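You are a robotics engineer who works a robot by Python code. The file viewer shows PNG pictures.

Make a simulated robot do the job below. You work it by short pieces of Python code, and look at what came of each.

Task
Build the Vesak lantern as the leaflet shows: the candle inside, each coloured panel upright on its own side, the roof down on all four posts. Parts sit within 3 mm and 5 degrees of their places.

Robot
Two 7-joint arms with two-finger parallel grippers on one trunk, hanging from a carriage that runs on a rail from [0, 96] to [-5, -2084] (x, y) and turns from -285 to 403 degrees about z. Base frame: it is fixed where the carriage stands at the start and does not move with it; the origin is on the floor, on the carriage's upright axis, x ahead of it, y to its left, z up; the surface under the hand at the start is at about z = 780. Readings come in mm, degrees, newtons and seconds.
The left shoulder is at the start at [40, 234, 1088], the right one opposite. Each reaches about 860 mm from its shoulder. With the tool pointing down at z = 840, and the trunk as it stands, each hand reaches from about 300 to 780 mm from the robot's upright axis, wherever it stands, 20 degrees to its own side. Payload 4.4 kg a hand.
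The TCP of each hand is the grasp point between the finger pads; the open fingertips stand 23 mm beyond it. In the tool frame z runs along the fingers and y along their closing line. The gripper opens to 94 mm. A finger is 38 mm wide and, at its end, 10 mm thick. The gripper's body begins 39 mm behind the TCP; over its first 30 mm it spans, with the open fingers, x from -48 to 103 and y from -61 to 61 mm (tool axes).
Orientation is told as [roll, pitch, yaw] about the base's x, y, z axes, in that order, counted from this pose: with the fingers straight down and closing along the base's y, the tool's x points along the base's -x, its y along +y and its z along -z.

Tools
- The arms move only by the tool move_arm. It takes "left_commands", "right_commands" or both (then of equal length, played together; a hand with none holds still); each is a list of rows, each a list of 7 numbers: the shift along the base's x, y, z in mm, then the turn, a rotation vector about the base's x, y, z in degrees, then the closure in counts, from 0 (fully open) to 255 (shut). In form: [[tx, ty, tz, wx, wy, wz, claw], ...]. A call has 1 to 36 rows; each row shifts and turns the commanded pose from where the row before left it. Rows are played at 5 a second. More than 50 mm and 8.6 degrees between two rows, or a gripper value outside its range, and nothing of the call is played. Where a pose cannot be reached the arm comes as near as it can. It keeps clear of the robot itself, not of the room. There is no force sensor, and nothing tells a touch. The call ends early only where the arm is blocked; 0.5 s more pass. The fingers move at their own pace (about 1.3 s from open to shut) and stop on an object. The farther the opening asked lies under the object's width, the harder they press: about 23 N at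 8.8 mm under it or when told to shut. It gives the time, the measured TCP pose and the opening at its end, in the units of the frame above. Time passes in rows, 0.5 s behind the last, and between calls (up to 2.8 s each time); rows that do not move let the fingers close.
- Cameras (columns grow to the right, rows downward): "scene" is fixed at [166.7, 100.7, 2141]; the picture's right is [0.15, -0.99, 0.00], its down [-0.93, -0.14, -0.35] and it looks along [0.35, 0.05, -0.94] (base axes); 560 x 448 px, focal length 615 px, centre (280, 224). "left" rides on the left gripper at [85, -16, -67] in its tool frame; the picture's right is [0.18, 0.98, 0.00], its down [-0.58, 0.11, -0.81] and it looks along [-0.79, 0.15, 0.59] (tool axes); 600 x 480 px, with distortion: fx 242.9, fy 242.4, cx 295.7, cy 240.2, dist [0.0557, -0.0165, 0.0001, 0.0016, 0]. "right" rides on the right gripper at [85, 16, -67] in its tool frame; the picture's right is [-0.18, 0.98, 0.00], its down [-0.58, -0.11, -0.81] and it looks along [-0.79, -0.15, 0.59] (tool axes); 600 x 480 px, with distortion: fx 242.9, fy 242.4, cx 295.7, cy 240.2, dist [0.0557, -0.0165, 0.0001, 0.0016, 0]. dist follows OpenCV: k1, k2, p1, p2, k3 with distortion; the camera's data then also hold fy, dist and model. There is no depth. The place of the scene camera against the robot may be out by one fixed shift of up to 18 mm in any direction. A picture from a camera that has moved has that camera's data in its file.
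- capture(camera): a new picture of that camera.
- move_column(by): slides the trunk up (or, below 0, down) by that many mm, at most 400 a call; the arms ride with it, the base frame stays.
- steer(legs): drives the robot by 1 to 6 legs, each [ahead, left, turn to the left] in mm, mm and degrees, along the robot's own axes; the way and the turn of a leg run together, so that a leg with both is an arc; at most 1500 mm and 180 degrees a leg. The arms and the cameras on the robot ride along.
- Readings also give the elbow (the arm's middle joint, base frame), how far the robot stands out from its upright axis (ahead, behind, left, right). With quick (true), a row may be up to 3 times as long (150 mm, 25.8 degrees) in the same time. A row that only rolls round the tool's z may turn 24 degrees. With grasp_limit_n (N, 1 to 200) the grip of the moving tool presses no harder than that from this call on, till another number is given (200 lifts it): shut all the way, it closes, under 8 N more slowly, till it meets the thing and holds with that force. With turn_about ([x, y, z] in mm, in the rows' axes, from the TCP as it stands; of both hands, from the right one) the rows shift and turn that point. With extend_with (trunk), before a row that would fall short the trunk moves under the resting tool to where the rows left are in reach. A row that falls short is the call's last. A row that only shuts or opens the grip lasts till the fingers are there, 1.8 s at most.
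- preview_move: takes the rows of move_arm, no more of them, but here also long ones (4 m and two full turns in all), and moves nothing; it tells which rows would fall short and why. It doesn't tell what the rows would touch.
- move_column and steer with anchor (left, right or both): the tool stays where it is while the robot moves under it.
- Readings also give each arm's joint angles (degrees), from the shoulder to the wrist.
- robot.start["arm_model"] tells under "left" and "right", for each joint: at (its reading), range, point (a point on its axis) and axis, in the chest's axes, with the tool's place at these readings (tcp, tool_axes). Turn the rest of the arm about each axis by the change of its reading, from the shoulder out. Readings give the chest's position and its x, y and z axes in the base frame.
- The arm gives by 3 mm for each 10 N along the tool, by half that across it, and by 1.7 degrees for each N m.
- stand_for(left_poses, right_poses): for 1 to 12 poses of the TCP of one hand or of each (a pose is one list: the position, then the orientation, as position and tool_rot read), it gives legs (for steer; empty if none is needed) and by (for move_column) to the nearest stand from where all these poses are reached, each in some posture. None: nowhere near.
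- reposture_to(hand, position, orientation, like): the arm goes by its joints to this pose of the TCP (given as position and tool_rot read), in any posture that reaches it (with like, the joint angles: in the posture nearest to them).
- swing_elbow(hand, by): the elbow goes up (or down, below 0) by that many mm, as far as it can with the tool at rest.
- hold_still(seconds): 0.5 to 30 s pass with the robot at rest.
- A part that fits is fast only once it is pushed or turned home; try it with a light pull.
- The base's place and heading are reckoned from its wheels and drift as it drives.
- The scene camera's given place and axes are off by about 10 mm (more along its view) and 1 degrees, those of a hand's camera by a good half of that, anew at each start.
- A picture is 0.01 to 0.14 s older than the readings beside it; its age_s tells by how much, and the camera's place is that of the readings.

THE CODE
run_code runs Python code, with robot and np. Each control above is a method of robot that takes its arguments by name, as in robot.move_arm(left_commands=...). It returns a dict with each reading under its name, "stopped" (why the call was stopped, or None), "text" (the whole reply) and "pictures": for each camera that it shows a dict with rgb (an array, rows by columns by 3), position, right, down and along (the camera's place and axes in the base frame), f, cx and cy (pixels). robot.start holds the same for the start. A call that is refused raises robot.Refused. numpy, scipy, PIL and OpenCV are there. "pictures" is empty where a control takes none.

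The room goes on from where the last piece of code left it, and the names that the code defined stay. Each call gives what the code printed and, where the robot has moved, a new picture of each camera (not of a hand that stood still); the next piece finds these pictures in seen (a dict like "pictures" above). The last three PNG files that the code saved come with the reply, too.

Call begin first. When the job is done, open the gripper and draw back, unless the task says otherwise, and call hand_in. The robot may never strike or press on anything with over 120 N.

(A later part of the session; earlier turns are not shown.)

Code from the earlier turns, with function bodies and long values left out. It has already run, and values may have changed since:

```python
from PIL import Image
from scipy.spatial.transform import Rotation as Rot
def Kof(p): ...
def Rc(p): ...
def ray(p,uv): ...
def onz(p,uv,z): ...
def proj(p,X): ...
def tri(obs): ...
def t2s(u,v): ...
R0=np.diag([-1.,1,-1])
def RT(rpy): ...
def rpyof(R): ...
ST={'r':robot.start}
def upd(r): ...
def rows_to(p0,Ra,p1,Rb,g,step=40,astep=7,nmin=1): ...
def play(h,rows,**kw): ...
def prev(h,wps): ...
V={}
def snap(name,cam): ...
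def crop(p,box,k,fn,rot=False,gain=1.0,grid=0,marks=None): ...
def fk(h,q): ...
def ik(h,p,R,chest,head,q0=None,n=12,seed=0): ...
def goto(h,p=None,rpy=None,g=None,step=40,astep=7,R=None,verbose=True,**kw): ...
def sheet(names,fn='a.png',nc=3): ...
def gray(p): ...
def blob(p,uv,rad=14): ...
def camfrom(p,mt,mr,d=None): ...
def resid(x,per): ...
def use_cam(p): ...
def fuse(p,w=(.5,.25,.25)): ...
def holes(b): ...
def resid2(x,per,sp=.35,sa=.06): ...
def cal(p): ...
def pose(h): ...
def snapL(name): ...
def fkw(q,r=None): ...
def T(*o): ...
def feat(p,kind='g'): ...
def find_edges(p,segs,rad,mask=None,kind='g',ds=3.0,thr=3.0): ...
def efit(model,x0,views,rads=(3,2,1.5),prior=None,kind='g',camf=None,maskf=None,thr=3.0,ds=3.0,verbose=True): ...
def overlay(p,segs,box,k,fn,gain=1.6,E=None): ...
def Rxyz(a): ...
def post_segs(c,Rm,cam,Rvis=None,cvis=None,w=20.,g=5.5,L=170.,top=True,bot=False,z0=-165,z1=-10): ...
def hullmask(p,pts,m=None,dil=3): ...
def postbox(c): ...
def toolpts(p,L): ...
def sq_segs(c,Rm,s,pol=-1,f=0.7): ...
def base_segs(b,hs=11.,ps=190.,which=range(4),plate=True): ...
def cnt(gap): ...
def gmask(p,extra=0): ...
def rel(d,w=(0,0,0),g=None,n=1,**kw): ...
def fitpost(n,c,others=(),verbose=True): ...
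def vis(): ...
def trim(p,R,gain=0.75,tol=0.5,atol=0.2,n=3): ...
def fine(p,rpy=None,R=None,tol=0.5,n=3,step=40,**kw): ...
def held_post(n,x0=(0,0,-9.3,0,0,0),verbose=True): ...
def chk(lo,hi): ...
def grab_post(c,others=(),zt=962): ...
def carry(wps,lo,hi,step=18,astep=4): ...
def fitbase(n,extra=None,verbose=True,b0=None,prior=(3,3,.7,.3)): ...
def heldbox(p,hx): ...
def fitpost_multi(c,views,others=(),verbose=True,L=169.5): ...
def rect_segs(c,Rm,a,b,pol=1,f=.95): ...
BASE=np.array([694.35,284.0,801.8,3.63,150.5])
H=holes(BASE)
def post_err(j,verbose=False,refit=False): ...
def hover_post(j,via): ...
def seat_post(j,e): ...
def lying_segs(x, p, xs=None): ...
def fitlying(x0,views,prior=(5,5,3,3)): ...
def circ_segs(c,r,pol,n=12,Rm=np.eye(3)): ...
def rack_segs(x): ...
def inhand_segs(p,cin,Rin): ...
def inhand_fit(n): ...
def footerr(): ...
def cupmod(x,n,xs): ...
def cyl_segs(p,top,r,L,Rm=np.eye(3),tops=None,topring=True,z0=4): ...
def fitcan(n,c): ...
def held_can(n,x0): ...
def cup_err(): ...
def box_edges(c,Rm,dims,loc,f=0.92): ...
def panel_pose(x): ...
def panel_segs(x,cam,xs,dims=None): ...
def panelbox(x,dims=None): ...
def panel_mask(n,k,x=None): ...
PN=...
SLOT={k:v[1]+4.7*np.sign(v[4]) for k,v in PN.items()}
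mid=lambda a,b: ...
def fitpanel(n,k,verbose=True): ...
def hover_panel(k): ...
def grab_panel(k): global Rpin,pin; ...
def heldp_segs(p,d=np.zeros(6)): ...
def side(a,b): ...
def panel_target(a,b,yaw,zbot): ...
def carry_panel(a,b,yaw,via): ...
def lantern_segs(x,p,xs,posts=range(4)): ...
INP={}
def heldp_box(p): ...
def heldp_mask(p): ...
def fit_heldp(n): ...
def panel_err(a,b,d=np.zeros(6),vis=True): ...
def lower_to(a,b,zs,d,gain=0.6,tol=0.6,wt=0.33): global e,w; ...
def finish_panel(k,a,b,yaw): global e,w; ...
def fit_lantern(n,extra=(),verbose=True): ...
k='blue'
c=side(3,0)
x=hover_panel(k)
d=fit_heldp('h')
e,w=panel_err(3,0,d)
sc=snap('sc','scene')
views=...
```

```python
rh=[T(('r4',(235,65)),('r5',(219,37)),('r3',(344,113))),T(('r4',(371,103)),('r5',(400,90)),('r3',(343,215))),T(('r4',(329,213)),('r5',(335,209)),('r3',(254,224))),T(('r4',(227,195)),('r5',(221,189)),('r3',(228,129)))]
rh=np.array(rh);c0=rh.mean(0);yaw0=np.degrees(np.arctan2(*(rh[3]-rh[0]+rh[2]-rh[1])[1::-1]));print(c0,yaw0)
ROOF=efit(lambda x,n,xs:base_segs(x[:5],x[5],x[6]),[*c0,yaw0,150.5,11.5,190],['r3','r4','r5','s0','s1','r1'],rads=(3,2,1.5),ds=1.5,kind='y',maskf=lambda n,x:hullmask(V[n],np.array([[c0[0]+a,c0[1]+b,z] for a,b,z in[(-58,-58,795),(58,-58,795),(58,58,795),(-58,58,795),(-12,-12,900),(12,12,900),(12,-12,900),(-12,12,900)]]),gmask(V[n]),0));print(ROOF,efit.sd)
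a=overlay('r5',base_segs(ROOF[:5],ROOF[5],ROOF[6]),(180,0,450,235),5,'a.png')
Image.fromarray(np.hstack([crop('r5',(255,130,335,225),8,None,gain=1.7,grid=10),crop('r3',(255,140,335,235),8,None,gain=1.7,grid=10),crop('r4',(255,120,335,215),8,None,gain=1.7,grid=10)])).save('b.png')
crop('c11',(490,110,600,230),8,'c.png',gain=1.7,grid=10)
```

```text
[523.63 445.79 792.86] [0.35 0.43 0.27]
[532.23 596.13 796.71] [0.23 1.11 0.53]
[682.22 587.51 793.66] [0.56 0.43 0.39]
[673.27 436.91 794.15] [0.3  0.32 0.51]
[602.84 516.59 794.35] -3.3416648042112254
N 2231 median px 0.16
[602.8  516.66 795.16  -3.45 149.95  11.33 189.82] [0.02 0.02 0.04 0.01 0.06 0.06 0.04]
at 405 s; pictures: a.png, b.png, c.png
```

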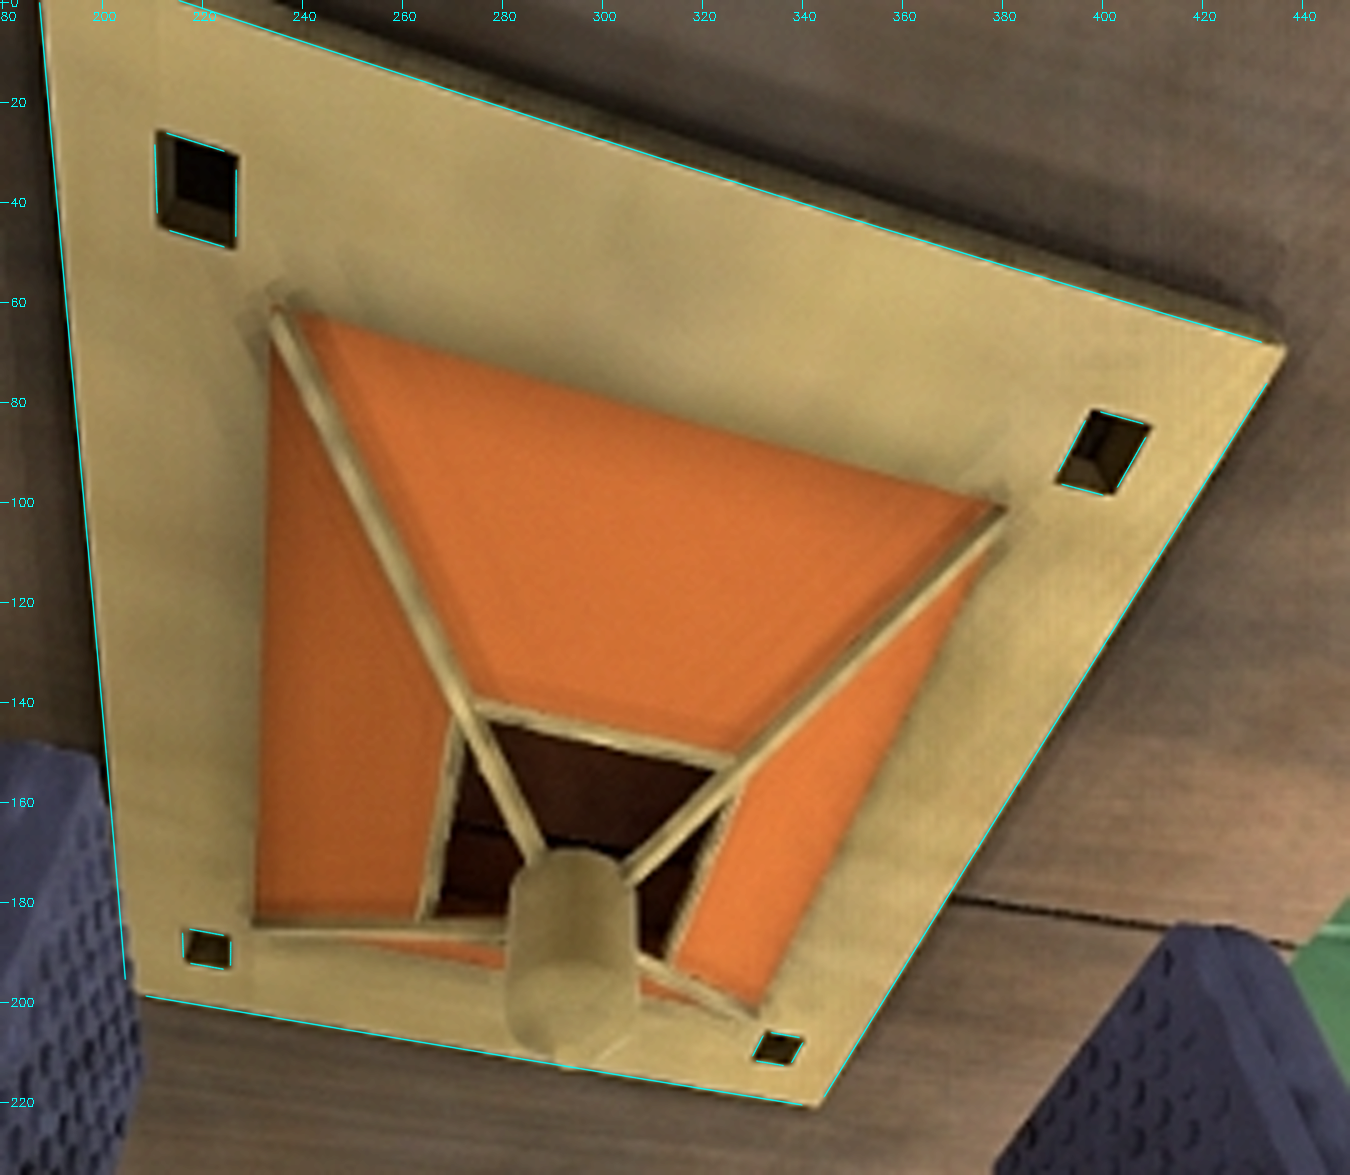

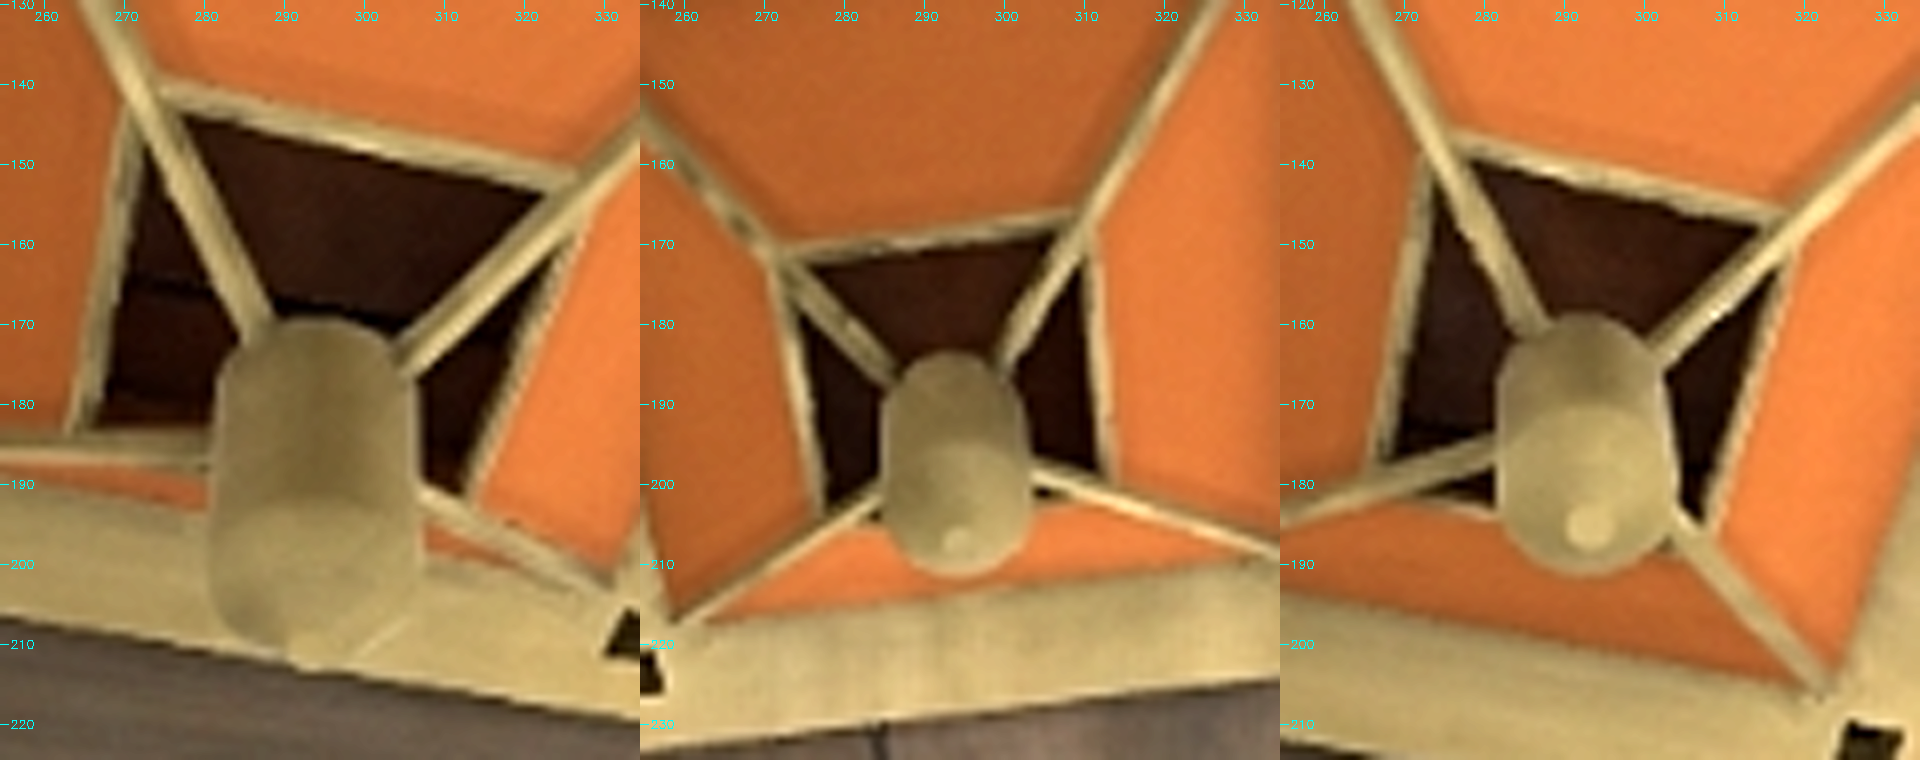

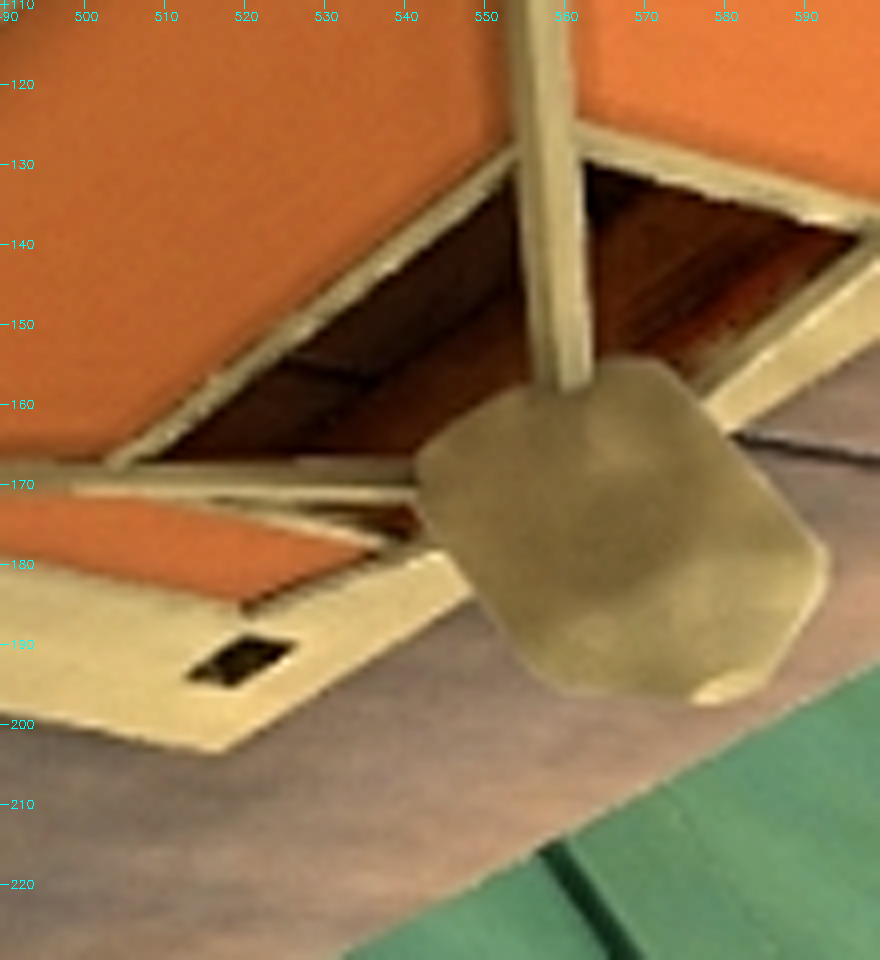

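```python
print('knob tip');T(('r3',(294.3,207.3)),('r4',(293.5,185.6)),('r5',(294.3,211.5)),('c11',(581,195.5)))
KN=efit(lambda x,n,xs:cyl_segs(V[n],[*ROOF[:2],x[0]],x[1],x[2],tops=np.array([*ROOF[:2],xs[0]]),z0=1)[:2]+cyl_segs(V[n],[*ROOF[:2],x[0]],x[1],x[2],tops=np.array([*ROOF[:2],xs[0]]))[2:10:7]+cyl_segs(V[n],[*ROOF[:2],x[0]],x[1],x[2],tops=np.array([*ROOF[:2],xs[0]]))[11:15],[880,11,30],['r3','r4','r5','c11'],rads=(5,3,2),ds=1.5,kind='G',maskf=lambda n,x:gmask(V[n]));print(KN)
Image.fromarray(np.hstack([overlay(n,cyl_segs(V[n],[*ROOF[:2],KN[0]],KN[1],KN[2]),b,6,None) for n,b in(('r5',(255,130,335,225)),('r4',(255,120,335,215)),('c11',(520,120,600,215)))])).save('b.png')
def pin_segs(c,Rm,cam,cs=None):
    # flat tip (5 mm) and the shoulder of the chamfer (10 mm), silhouettes only
    return sq_segs(c,Rm,5.0,0,.8)
tips=np.array([h+[0,0,188] for h in H])
for n in('r0','r1','r2'):
    uv=proj(V[n],tips);uv2=proj(V[n],[h+[0,0,170.2]+Rxyz([0,0,3.63])@[a,b,0] for h in H for a in(-10,10) for b in(-10,10)])
    row=[]
    for j in range(4):
        u,v=np.round(uv[j]).astype(int);row.append(crop(n,(u-22,v-26,u+22,v+18),9,None,gain=1.9,marks=np.r_[uv[j:j+1],uv2[4*j:4*j+4]]))
    globals()['row'+n]=np.hstack(row)
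Image.fromarray(np.vstack([rowr0,rowr1,rowr2])).save('a.png')
overlay('r1',sum([panel_segs(x,V['r1']['position'],x) for x in INP.values()],[]),(165,35,430,290),5,'c.png',gain=1.9)
```

```text
knob tip
[602.87 516.41 883.28] [1.29 0.11 0.92 1.75]
N 107 median px 0.31
[869.81  12.26  26.18]
at 405 s; pictures: b.png, a.png, c.png
```

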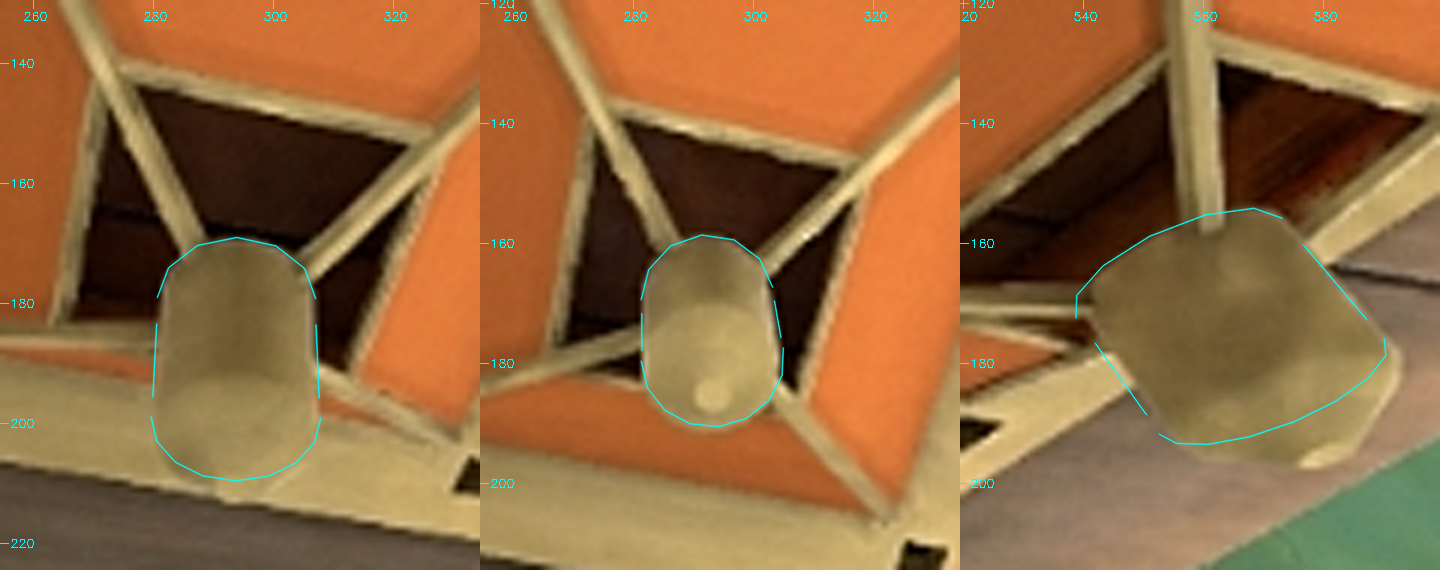

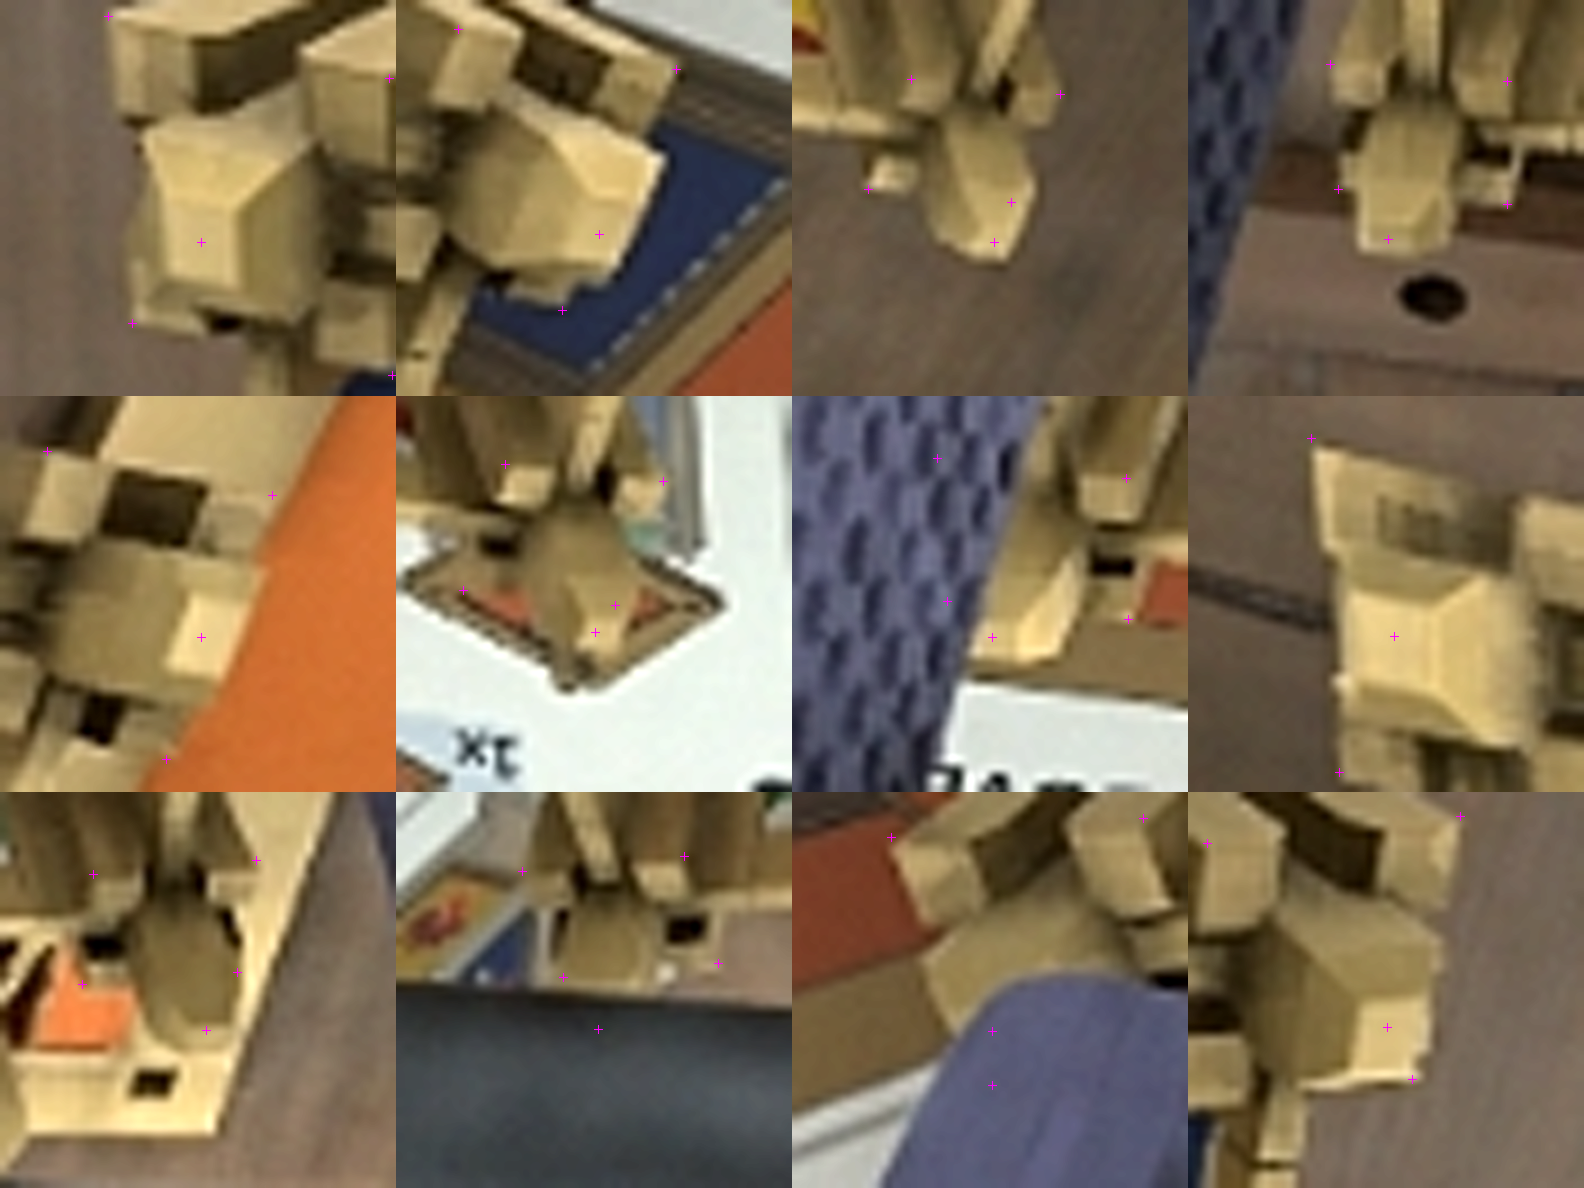

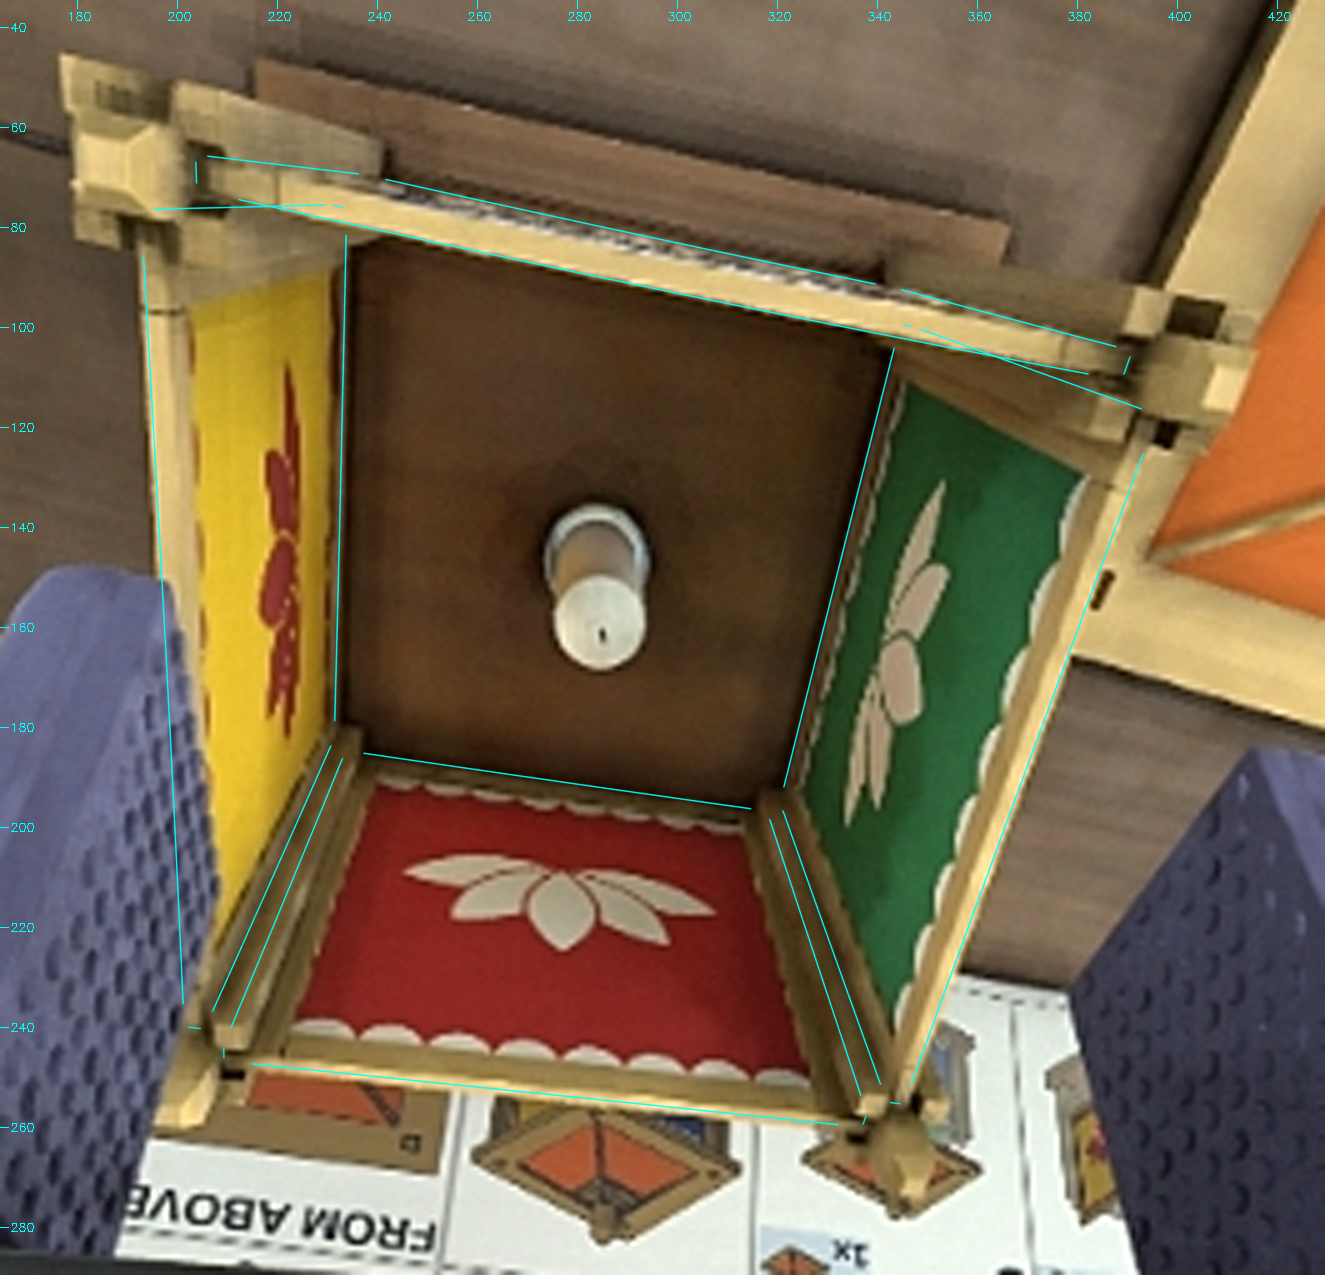

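```python
rx,ry=ROOF[:2]
print(prev('left',[([rx,ry,950],[0,0,-3.45]),([rx,ry,870],[0,0,-3.45]),([rx,ry,1100],[0,0,-3.45]),([694.3,284.2,1100],[0,0,3.63]),([694.3,284.2,1060],[0,0,3.63])]))
RS=[149.95,11.33,189.8]
def roof_segs(c,Rm):
    S=[]
    for a,b in((-1,1),(1,1),(1,-1),(-1,-1)): S+=sq_segs(c+Rm@np.array([a,b,0])*RS[0]/2,Rm,RS[1])
    return S+sq_segs(c,Rm,RS[2],1,.95)
def roof_mask(p,c,Rm):
    return hullmask(p,np.array([c+Rm@np.array(v,float) for v in[(-58,-58,0),(58,-58,0),(58,58,0),(-58,58,0),(-12,-12,85),(12,12,85),(12,-12,85),(-12,12,85)]]),gmask(p),0)
def fit_roof(n,c,Rm,prior=(2,2,.7,.15,.15,.5)):
    p=V[n];m=roof_mask(p,c,Rm)
    x=efit(lambda x,n,xs:roof_segs(c+x[:3],Rxyz(x[3:6])@Rm),np.zeros(6),[n],rads=(4,2.5,1.5),prior=prior,ds=1.5,kind='y',maskf=lambda n,x:m,verbose=False)
    c2,R2=c+x[:3],Rxyz(x[3:6])@Rm
    print('roof',c2,Rot.from_matrix(R2).as_euler('xyz',degrees=True),'sd',efit.sd,'N',len(efit.E[n][0]),'tcp',p['tp']);return c2,R2
fine([rx,ry,925],[0,0,-3.45],g=cnt(46),n=1,step=25)
snapL('h');c,Rm=fit_roof('h',ROOF[:3],Rxyz([0,0,ROOF[3]]))
fine([rx,ry,871],[0,0,-3.45],n=2,step=15)
snapL('h');c,Rm=fit_roof('h',ROOF[:3],Rxyz([0,0,ROOF[3]]))
overlay('h',roof_segs(c,Rm),(100,0,560,290),3,'a.png');print(ST['r']['left_elbow'])
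```

```text
every row is in reach
at [602.48 515.48 923.91] [ 0.11  0.13 -3.19] err [-0.31 -1.18 -1.09] gap 45.5 q [90, 107, -146, 68, 119, -40, -11] t 407.4
roof [602.43 516.96 794.4 ] [ 0.07 -0.02 -3.51] sd [0.12 0.07 0.05 0.08 0.06 0.03] N 381 tcp [602.82 515.5  924.19]
at [602.01 516.7  870.47] [ 0.01  0.21 -3.51] err [-0.79  0.04 -0.53] gap 45.5 q [144, 134, -135, 58, 60, -73, -15] t 411.8
roof [601.5  517.22 794.6 ] [ 0.03  0.07 -3.42] sd [0.04 0.06 0.02 0.06 0.03 0.02] N 410 tcp [602.08 516.73 870.63]
[309.4, 430.3, 1144.1]
at 412 s; pictures: scene, left, a.png
```

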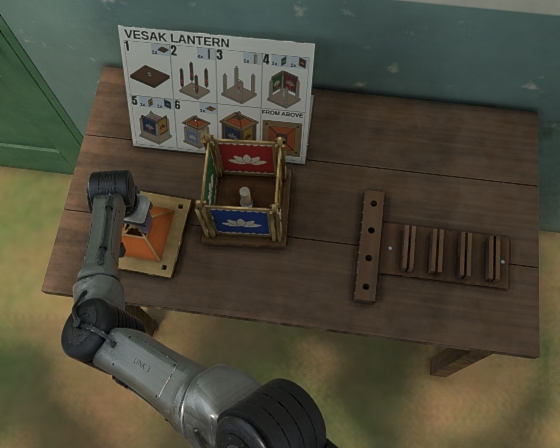

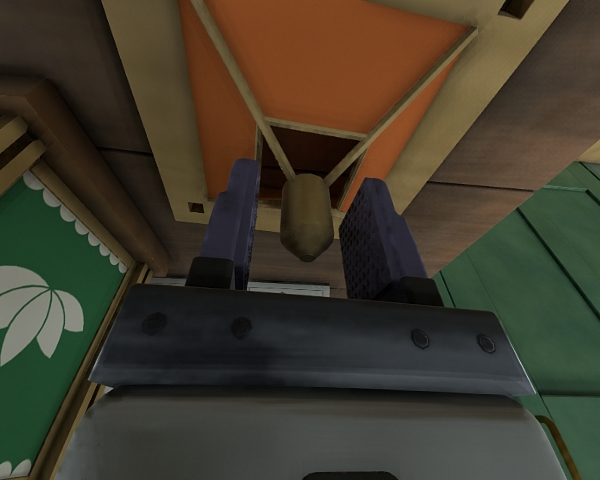

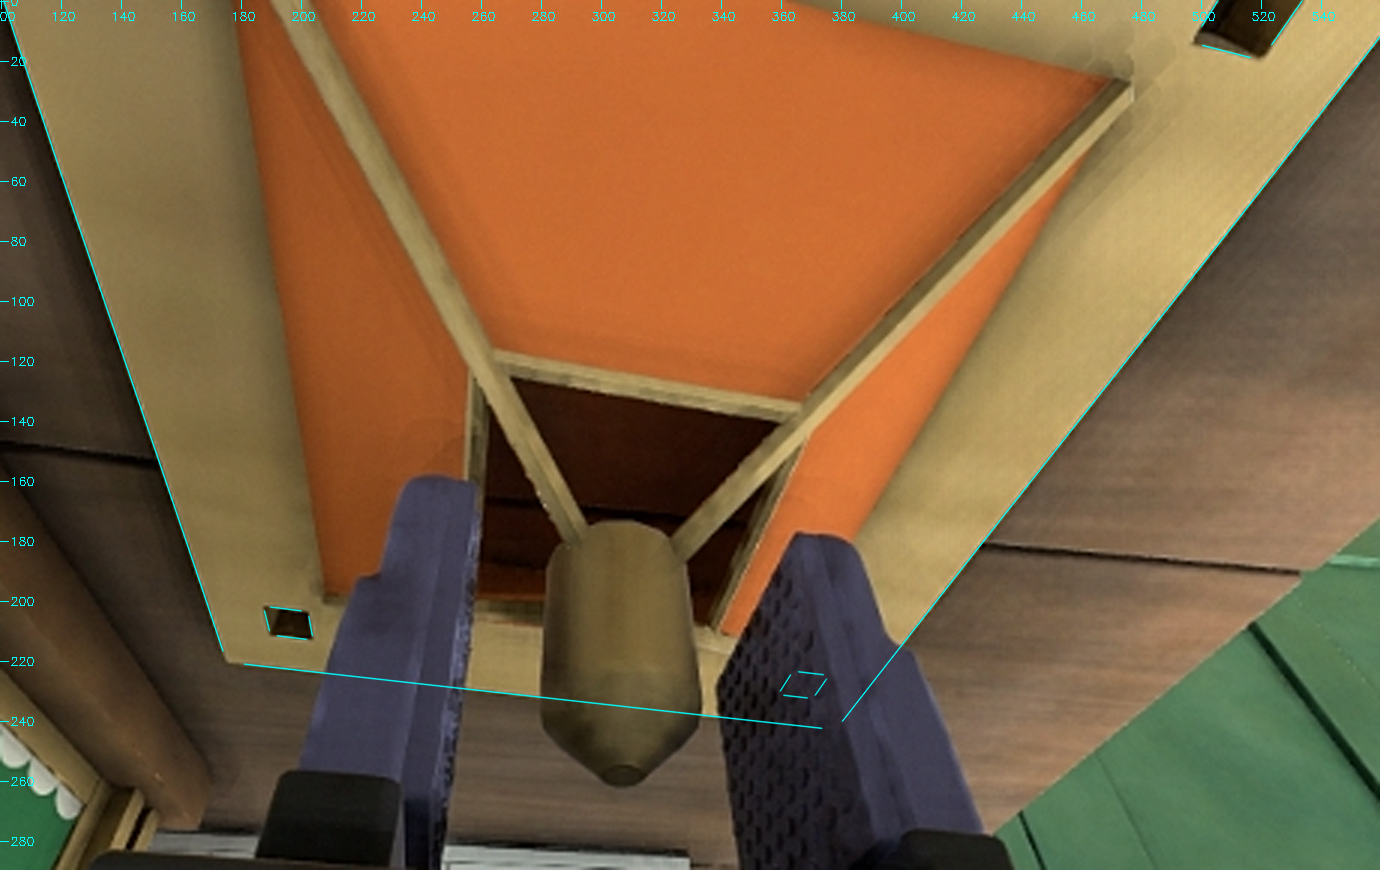

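```python
rel((-.4,.4,0))
rel((0,0,0),g=255);chk(20,26)
p=snapL('t0');c,Rm=fit_roof('t0',c,Rm)
rin=p['tR'].T@(c-p['tp']);Rrin=p['tR'].T@Rm
rel((0,0,15),n=4);chk(20,26)
def held_roof(n):
    p=V[n];c,Rm=fit_roof(n,p['tp']+p['tR']@rin,p['tR']@Rrin,prior=(2,2,1,1,1,1))
    a,b=p['tR'].T@(c-p['tp']),p['tR'].T@Rm
    print('   in hand',a,Rot.from_matrix(b@R0).as_euler('xyz',degrees=True));return a,b
print(rin,Rot.from_matrix(Rrin@R0).as_euler('xyz',degrees=True))
snapL('t1');a,b=held_roof('t1')
upd(robot.hold_still(seconds=1.5));chk(20,26)
snapL('t2');a,b=held_roof('t2')
q=pose('left')[0]
print(prev('left',[([q[0],q[1],1105],[0,0,-3.45]),([694.3,284.2,1105],[0,0,3.63]),([694.3,284.2,1060],[0,0,3.63])]))
```

```text
rel -> [602.05 517.18 870.62] [-0.03  0.17 -3.56] gap 45.5
rel -> [601.81 517.53 870.46] [-0.02  0.2  -3.51] gap 23.2
roof [601.86 517.64 794.34] [ 0.04  0.07 -3.48] sd [0.04 0.05 0.02 0.05 0.03 0.02] N 468 tcp [602.06 517.69 870.36]
rel -> [602.32 516.75 885.98] [ 0.01  0.12 -3.56] gap 23.5
[-0.05 -0.04 76.02] [-0.06 -0.11 -0.07]
roof [602.23 516.53 810.  ] [ 0.08 -0.02 -3.49] sd [0.04 0.06 0.02 0.05 0.03 0.02] N 468 tcp [602.32 516.53 886.02]
   in hand [-0.06 -0.05 76.02] [-0.06 -0.12 -0.07]
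roof [601.96 516.77 809.77] [ 0.08  0.02 -3.5 ] sd [0.04 0.06 0.02 0.05 0.03 0.02] N 468 tcp [602.08 516.78 885.79]
   in hand [-0.06 -0.05 76.02] [-0.06 -0.12 -0.07]
every row is in reach
at 416 s; pictures: scene, left
```

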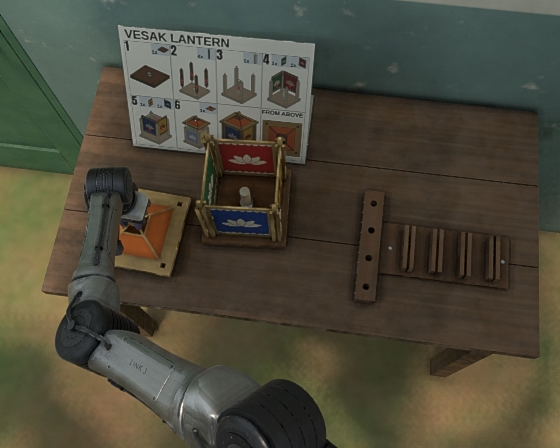

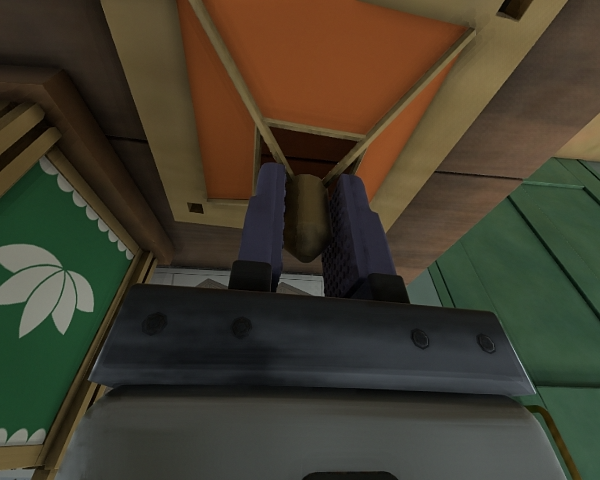

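```python
carry([([q[0],q[1],990],[0,0,-3.45]),([q[0],q[1],1108],[0,0,-3.45])],20,26,step=18)
print(ST['r']['left_elbow'])
carry([([650,400,1108],[0,0,0]),([694.3,284.2,1108],[0,0,3.63])],20,26,step=14)
print(ST['r']['left_elbow'],ST['r']['chest position'])
snapL('t3');rin,Rrin=held_roof('t3')
p=V['t3']
overlay('t3',roof_segs(p['tp']+p['tR']@rin,p['tR']@Rrin)+lantern_segs(BASE,p,BASE,[1,2]),(60,0,560,290),3,'a.png')
```

```text
left at [601.84 516.11 991.58] [0.0, 0.2, -3.6] err [-0.22 -0.96  1.58] gap 23.5 q [130, 133, -119, 76, 64, -86, -8] t 417.5
left at [ 602.19  518.59 1105.58] [0.1, -0.3, -3.1] err [ 0.13  1.52 -2.42] gap 23.5 q [122, 131, -103, 84, 68, -98, -4] t 419.4
[278.8, 485.2, 1227.5]
left at [ 651.25  399.15 1109.93] [-0.2, -0.3, -0.6] err [ 1.25 -0.85  1.93] gap 23.5 q [124, 122, -114, 92, 73, -96, 17] t 421.7
left at [ 694.14  284.67 1108.1 ] [0.1, 0.3, 3.9] err [-0.16  0.47  0.1 ] gap 23.5 q [130, 109, -128, 93, 78, -91, 37] t 424.0
[407.4, 436.1, 1273.3] [-0.1, -0.9, 1351.4]
roof [ 693.84  284.99 1031.92] [0.1  0.24 4.02] sd [0.04 0.06 0.02 0.07 0.03 0.02] N 447 tcp [ 694.19  284.98 1107.94]
   in hand [-0.15 -0.04 76.02] [-0.04 -0.13 -0.07]
at 424 s; pictures: scene, left, a.png
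```

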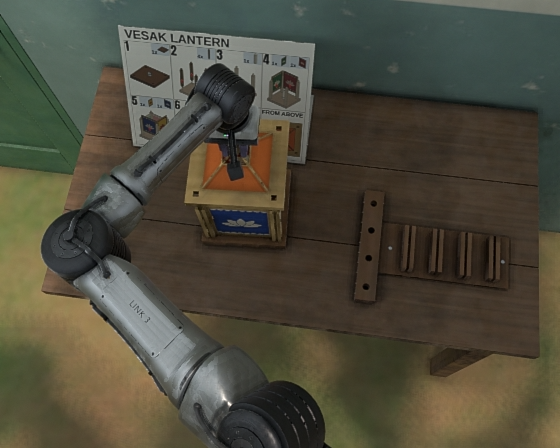

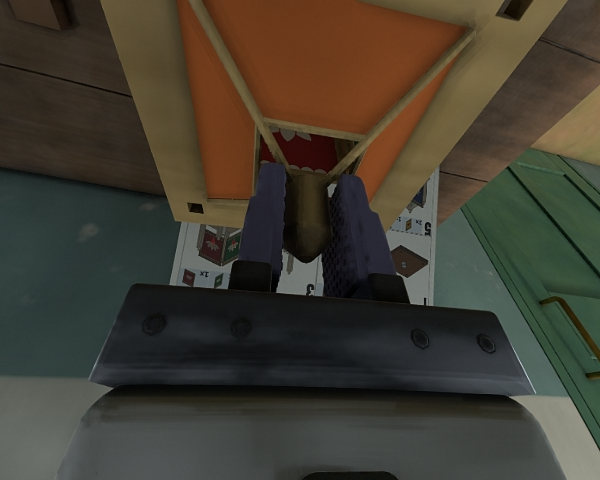

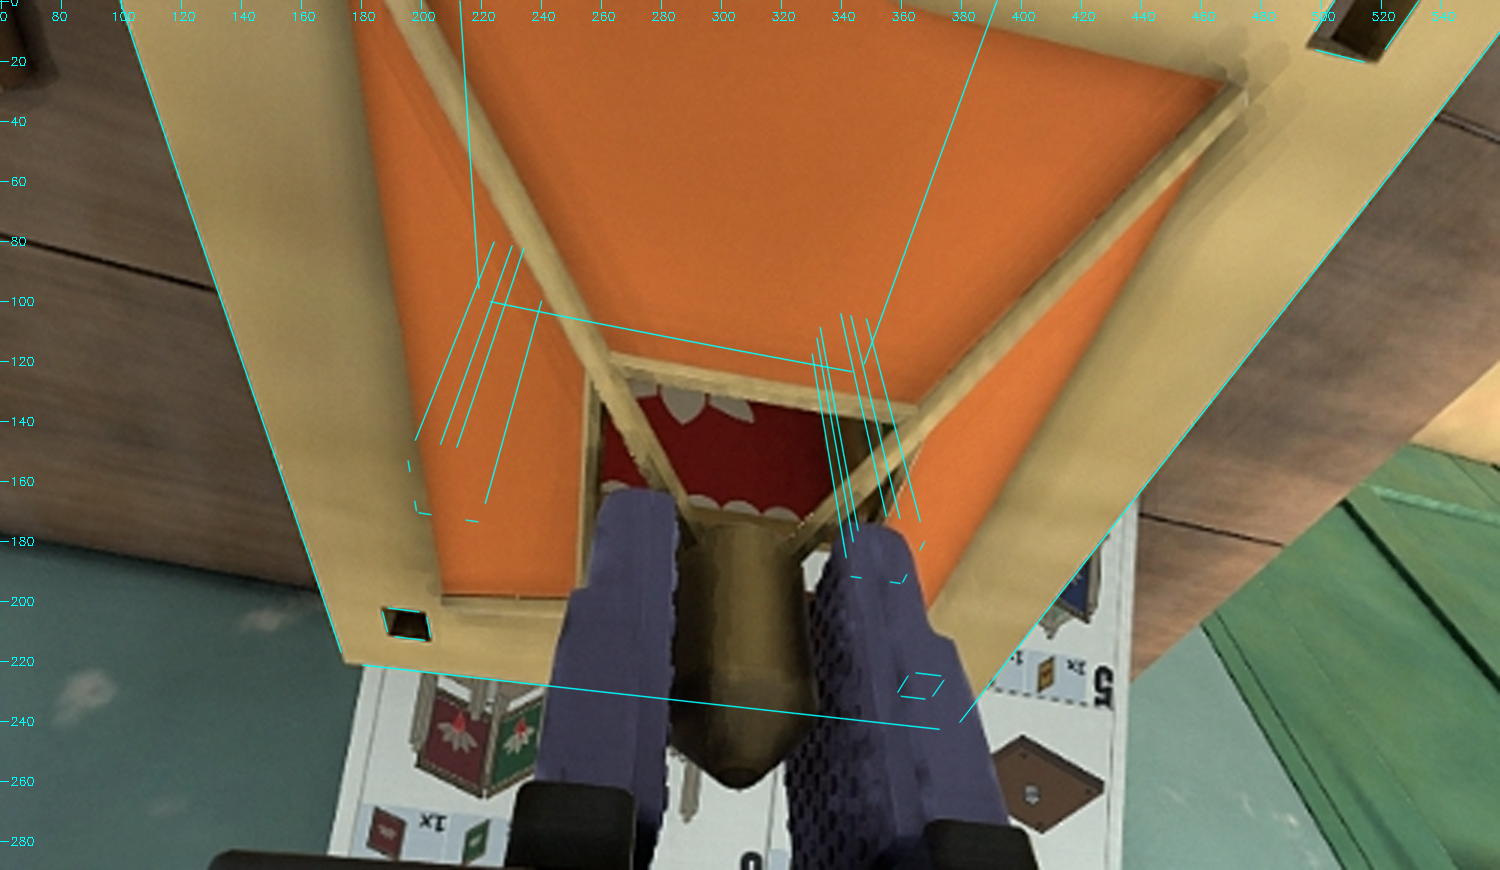

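```python
RC=np.array([694.2,284.4])
def roof_err():
    p=snapL('h');a,b=held_roof('h');c=p['tp']+p['tR']@a;Rm=p['tR']@b
    u=c-Rm[:,2]*14
    e=np.r_[RC-u[:2],u[2]];w=Rot.from_matrix(Rxyz([0,0,3.63])@Rm.T).as_rotvec(degrees=True)
    print('   xy err',e[:2],'underside z',round(u[2],1),'turn',w);return e,w
def roof_down(zs,gain=.6):
    global e,w
    for z in zs:
        z0=pose('left')[0][2];dz=z-e[2]
        cw=np.where(np.abs(w)>0.2,w*0.5,0)
        cxy=np.where(np.abs(e[:2])>.35,e[:2]*gain,0)-np.cross(np.radians(cw),[0,0,-90])[:2]
        rel((cxy[0],cxy[1],dz),cw,n=max(2,int(abs(dz)/3)));chk(20,26)
        lag=pose('left')[0][2]-z0-dz
        e,w=roof_err();print('   lag',round(lag,1))
        if lag>2.2 or np.abs(w).max()>1.0: raise RuntimeError('check')
e,w=roof_err()
roof_down([1003,997,994])
```

```text
roof [ 693.84  284.98 1031.93] [0.11 0.23 4.03] sd [0.04 0.06 0.02 0.07 0.03 0.02] N 448 tcp [ 694.19  284.98 1107.94]
   in hand [-0.15 -0.05 76.01] [-0.05 -0.14 -0.07]
   xy err [ 0.42 -0.61] underside z 1017.9 turn [-0.1  -0.24 -0.4 ]
rel -> [ 694.02  284.12 1091.46] [0.05 0.45 3.95] gap 23.5
roof [ 693.4   284.13 1015.27] [0.08 0.3  4.03] sd [0.04 0.06 0.02 0.06 0.03 0.02] N 446 tcp [ 693.85  284.16 1091.29]
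   in hand [-0.14 -0.05 76.02] [-0.05 -0.15 -0.07]
   xy err [0.88 0.26] underside z 1001.3 turn [-0.06 -0.31 -0.4 ]
   lag -1.7
rel -> [ 694.47  283.12 1088.48] [ 0.01 -0.13  3.51] gap 23.5
roof [ 694.65  282.95 1012.37] [ 0.06 -0.27  3.55] sd [0.04 0.06 0.02 0.06 0.03 0.02] N 447 tcp [ 694.37  282.94 1088.38]
   in hand [-0.12 -0.03 76.01] [-0.04 -0.15 -0.07]
   xy err [-0.51  1.44] underside z 998.4 turn [-0.07  0.27  0.08]
   lag 1.3
rel -> [ 694.17  284.24 1083.9 ] [ 0.14 -0.03  3.46] gap 23.5
roof [ 694.75  284.23 1007.67] [ 0.2  -0.19  3.51] sd [0.04 0.06 0.02 0.06 0.03 0.02] N 442 tcp [ 694.58  284.09 1083.69]
   in hand [-0.12 -0.06 76.02] [-0.06 -0.15 -0.07]
   xy err [-0.59  0.12] underside z 993.7 turn [-0.21  0.18  0.12]
   lag -0.2
at 427 s; pictures: scene, left
```

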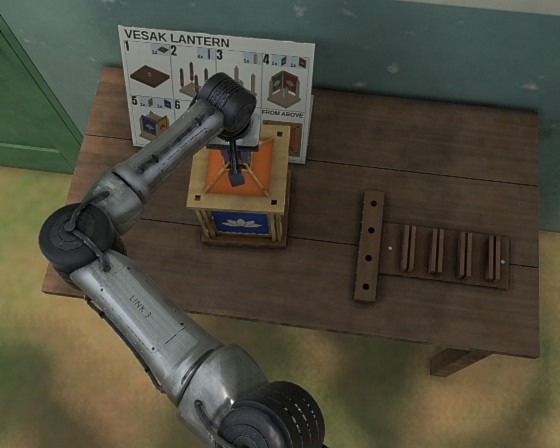

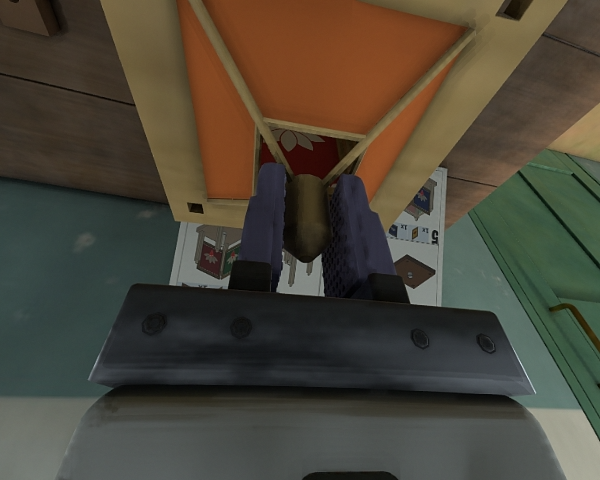

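```python
w=w*0
roof_down([988],gain=.5);w=w*0
roof_down([984],gain=.4);w=w*0
roof_down([978],gain=.3)
crop('h',(100,0,560,290),3,'a.png',gain=1.5)
```

```text
rel -> [ 693.68  282.99 1079.35] [ 0.05 -0.07  3.51] gap 23.5
roof [ 694.14  283.23 1003.11] [ 0.13 -0.24  3.56] sd [0.04 0.06 0.02 0.07 0.03 0.02] N 444 tcp [ 693.93  283.17 1079.12]
   in hand [-0.12 -0.05 76.01] [-0.06 -0.17 -0.07]
   xy err [0.01 1.13] underside z 989.1 turn [-0.14  0.23  0.07]
   lag 1.1
rel -> [ 693.34  283.62 1073.88] [ 0.14 -0.1   3.46] gap 23.5
roof [693.6  283.79 997.82] [ 0.17 -0.26  3.51] sd [0.04 0.06 0.03 0.07 0.03 0.02] N 446 tcp [ 693.37  283.66 1073.83]
   in hand [-0.11 -0.03 76.01] [-0.05 -0.17 -0.08]
   xy err [0.53 0.56] underside z 983.8 turn [-0.18  0.25  0.12]
   lag -0.4
rel -> [ 694.12  284.67 1067.6 ] [ 0.05 -0.03  3.5 ] gap 23.5
roof [694.14 284.91 991.71] [ 0.09 -0.21  3.53] sd [0.04 0.07 0.03 0.07 0.03 0.02] N 443 tcp [ 693.92  284.86 1067.72]
   in hand [-0.15 -0.03 76.01] [-0.04 -0.15 -0.07]
   xy err [ 0.01 -0.53] underside z 977.7 turn [-0.1  0.2  0.1]
   lag -0.5
at 429 s; pictures: scene, left, a.png
```

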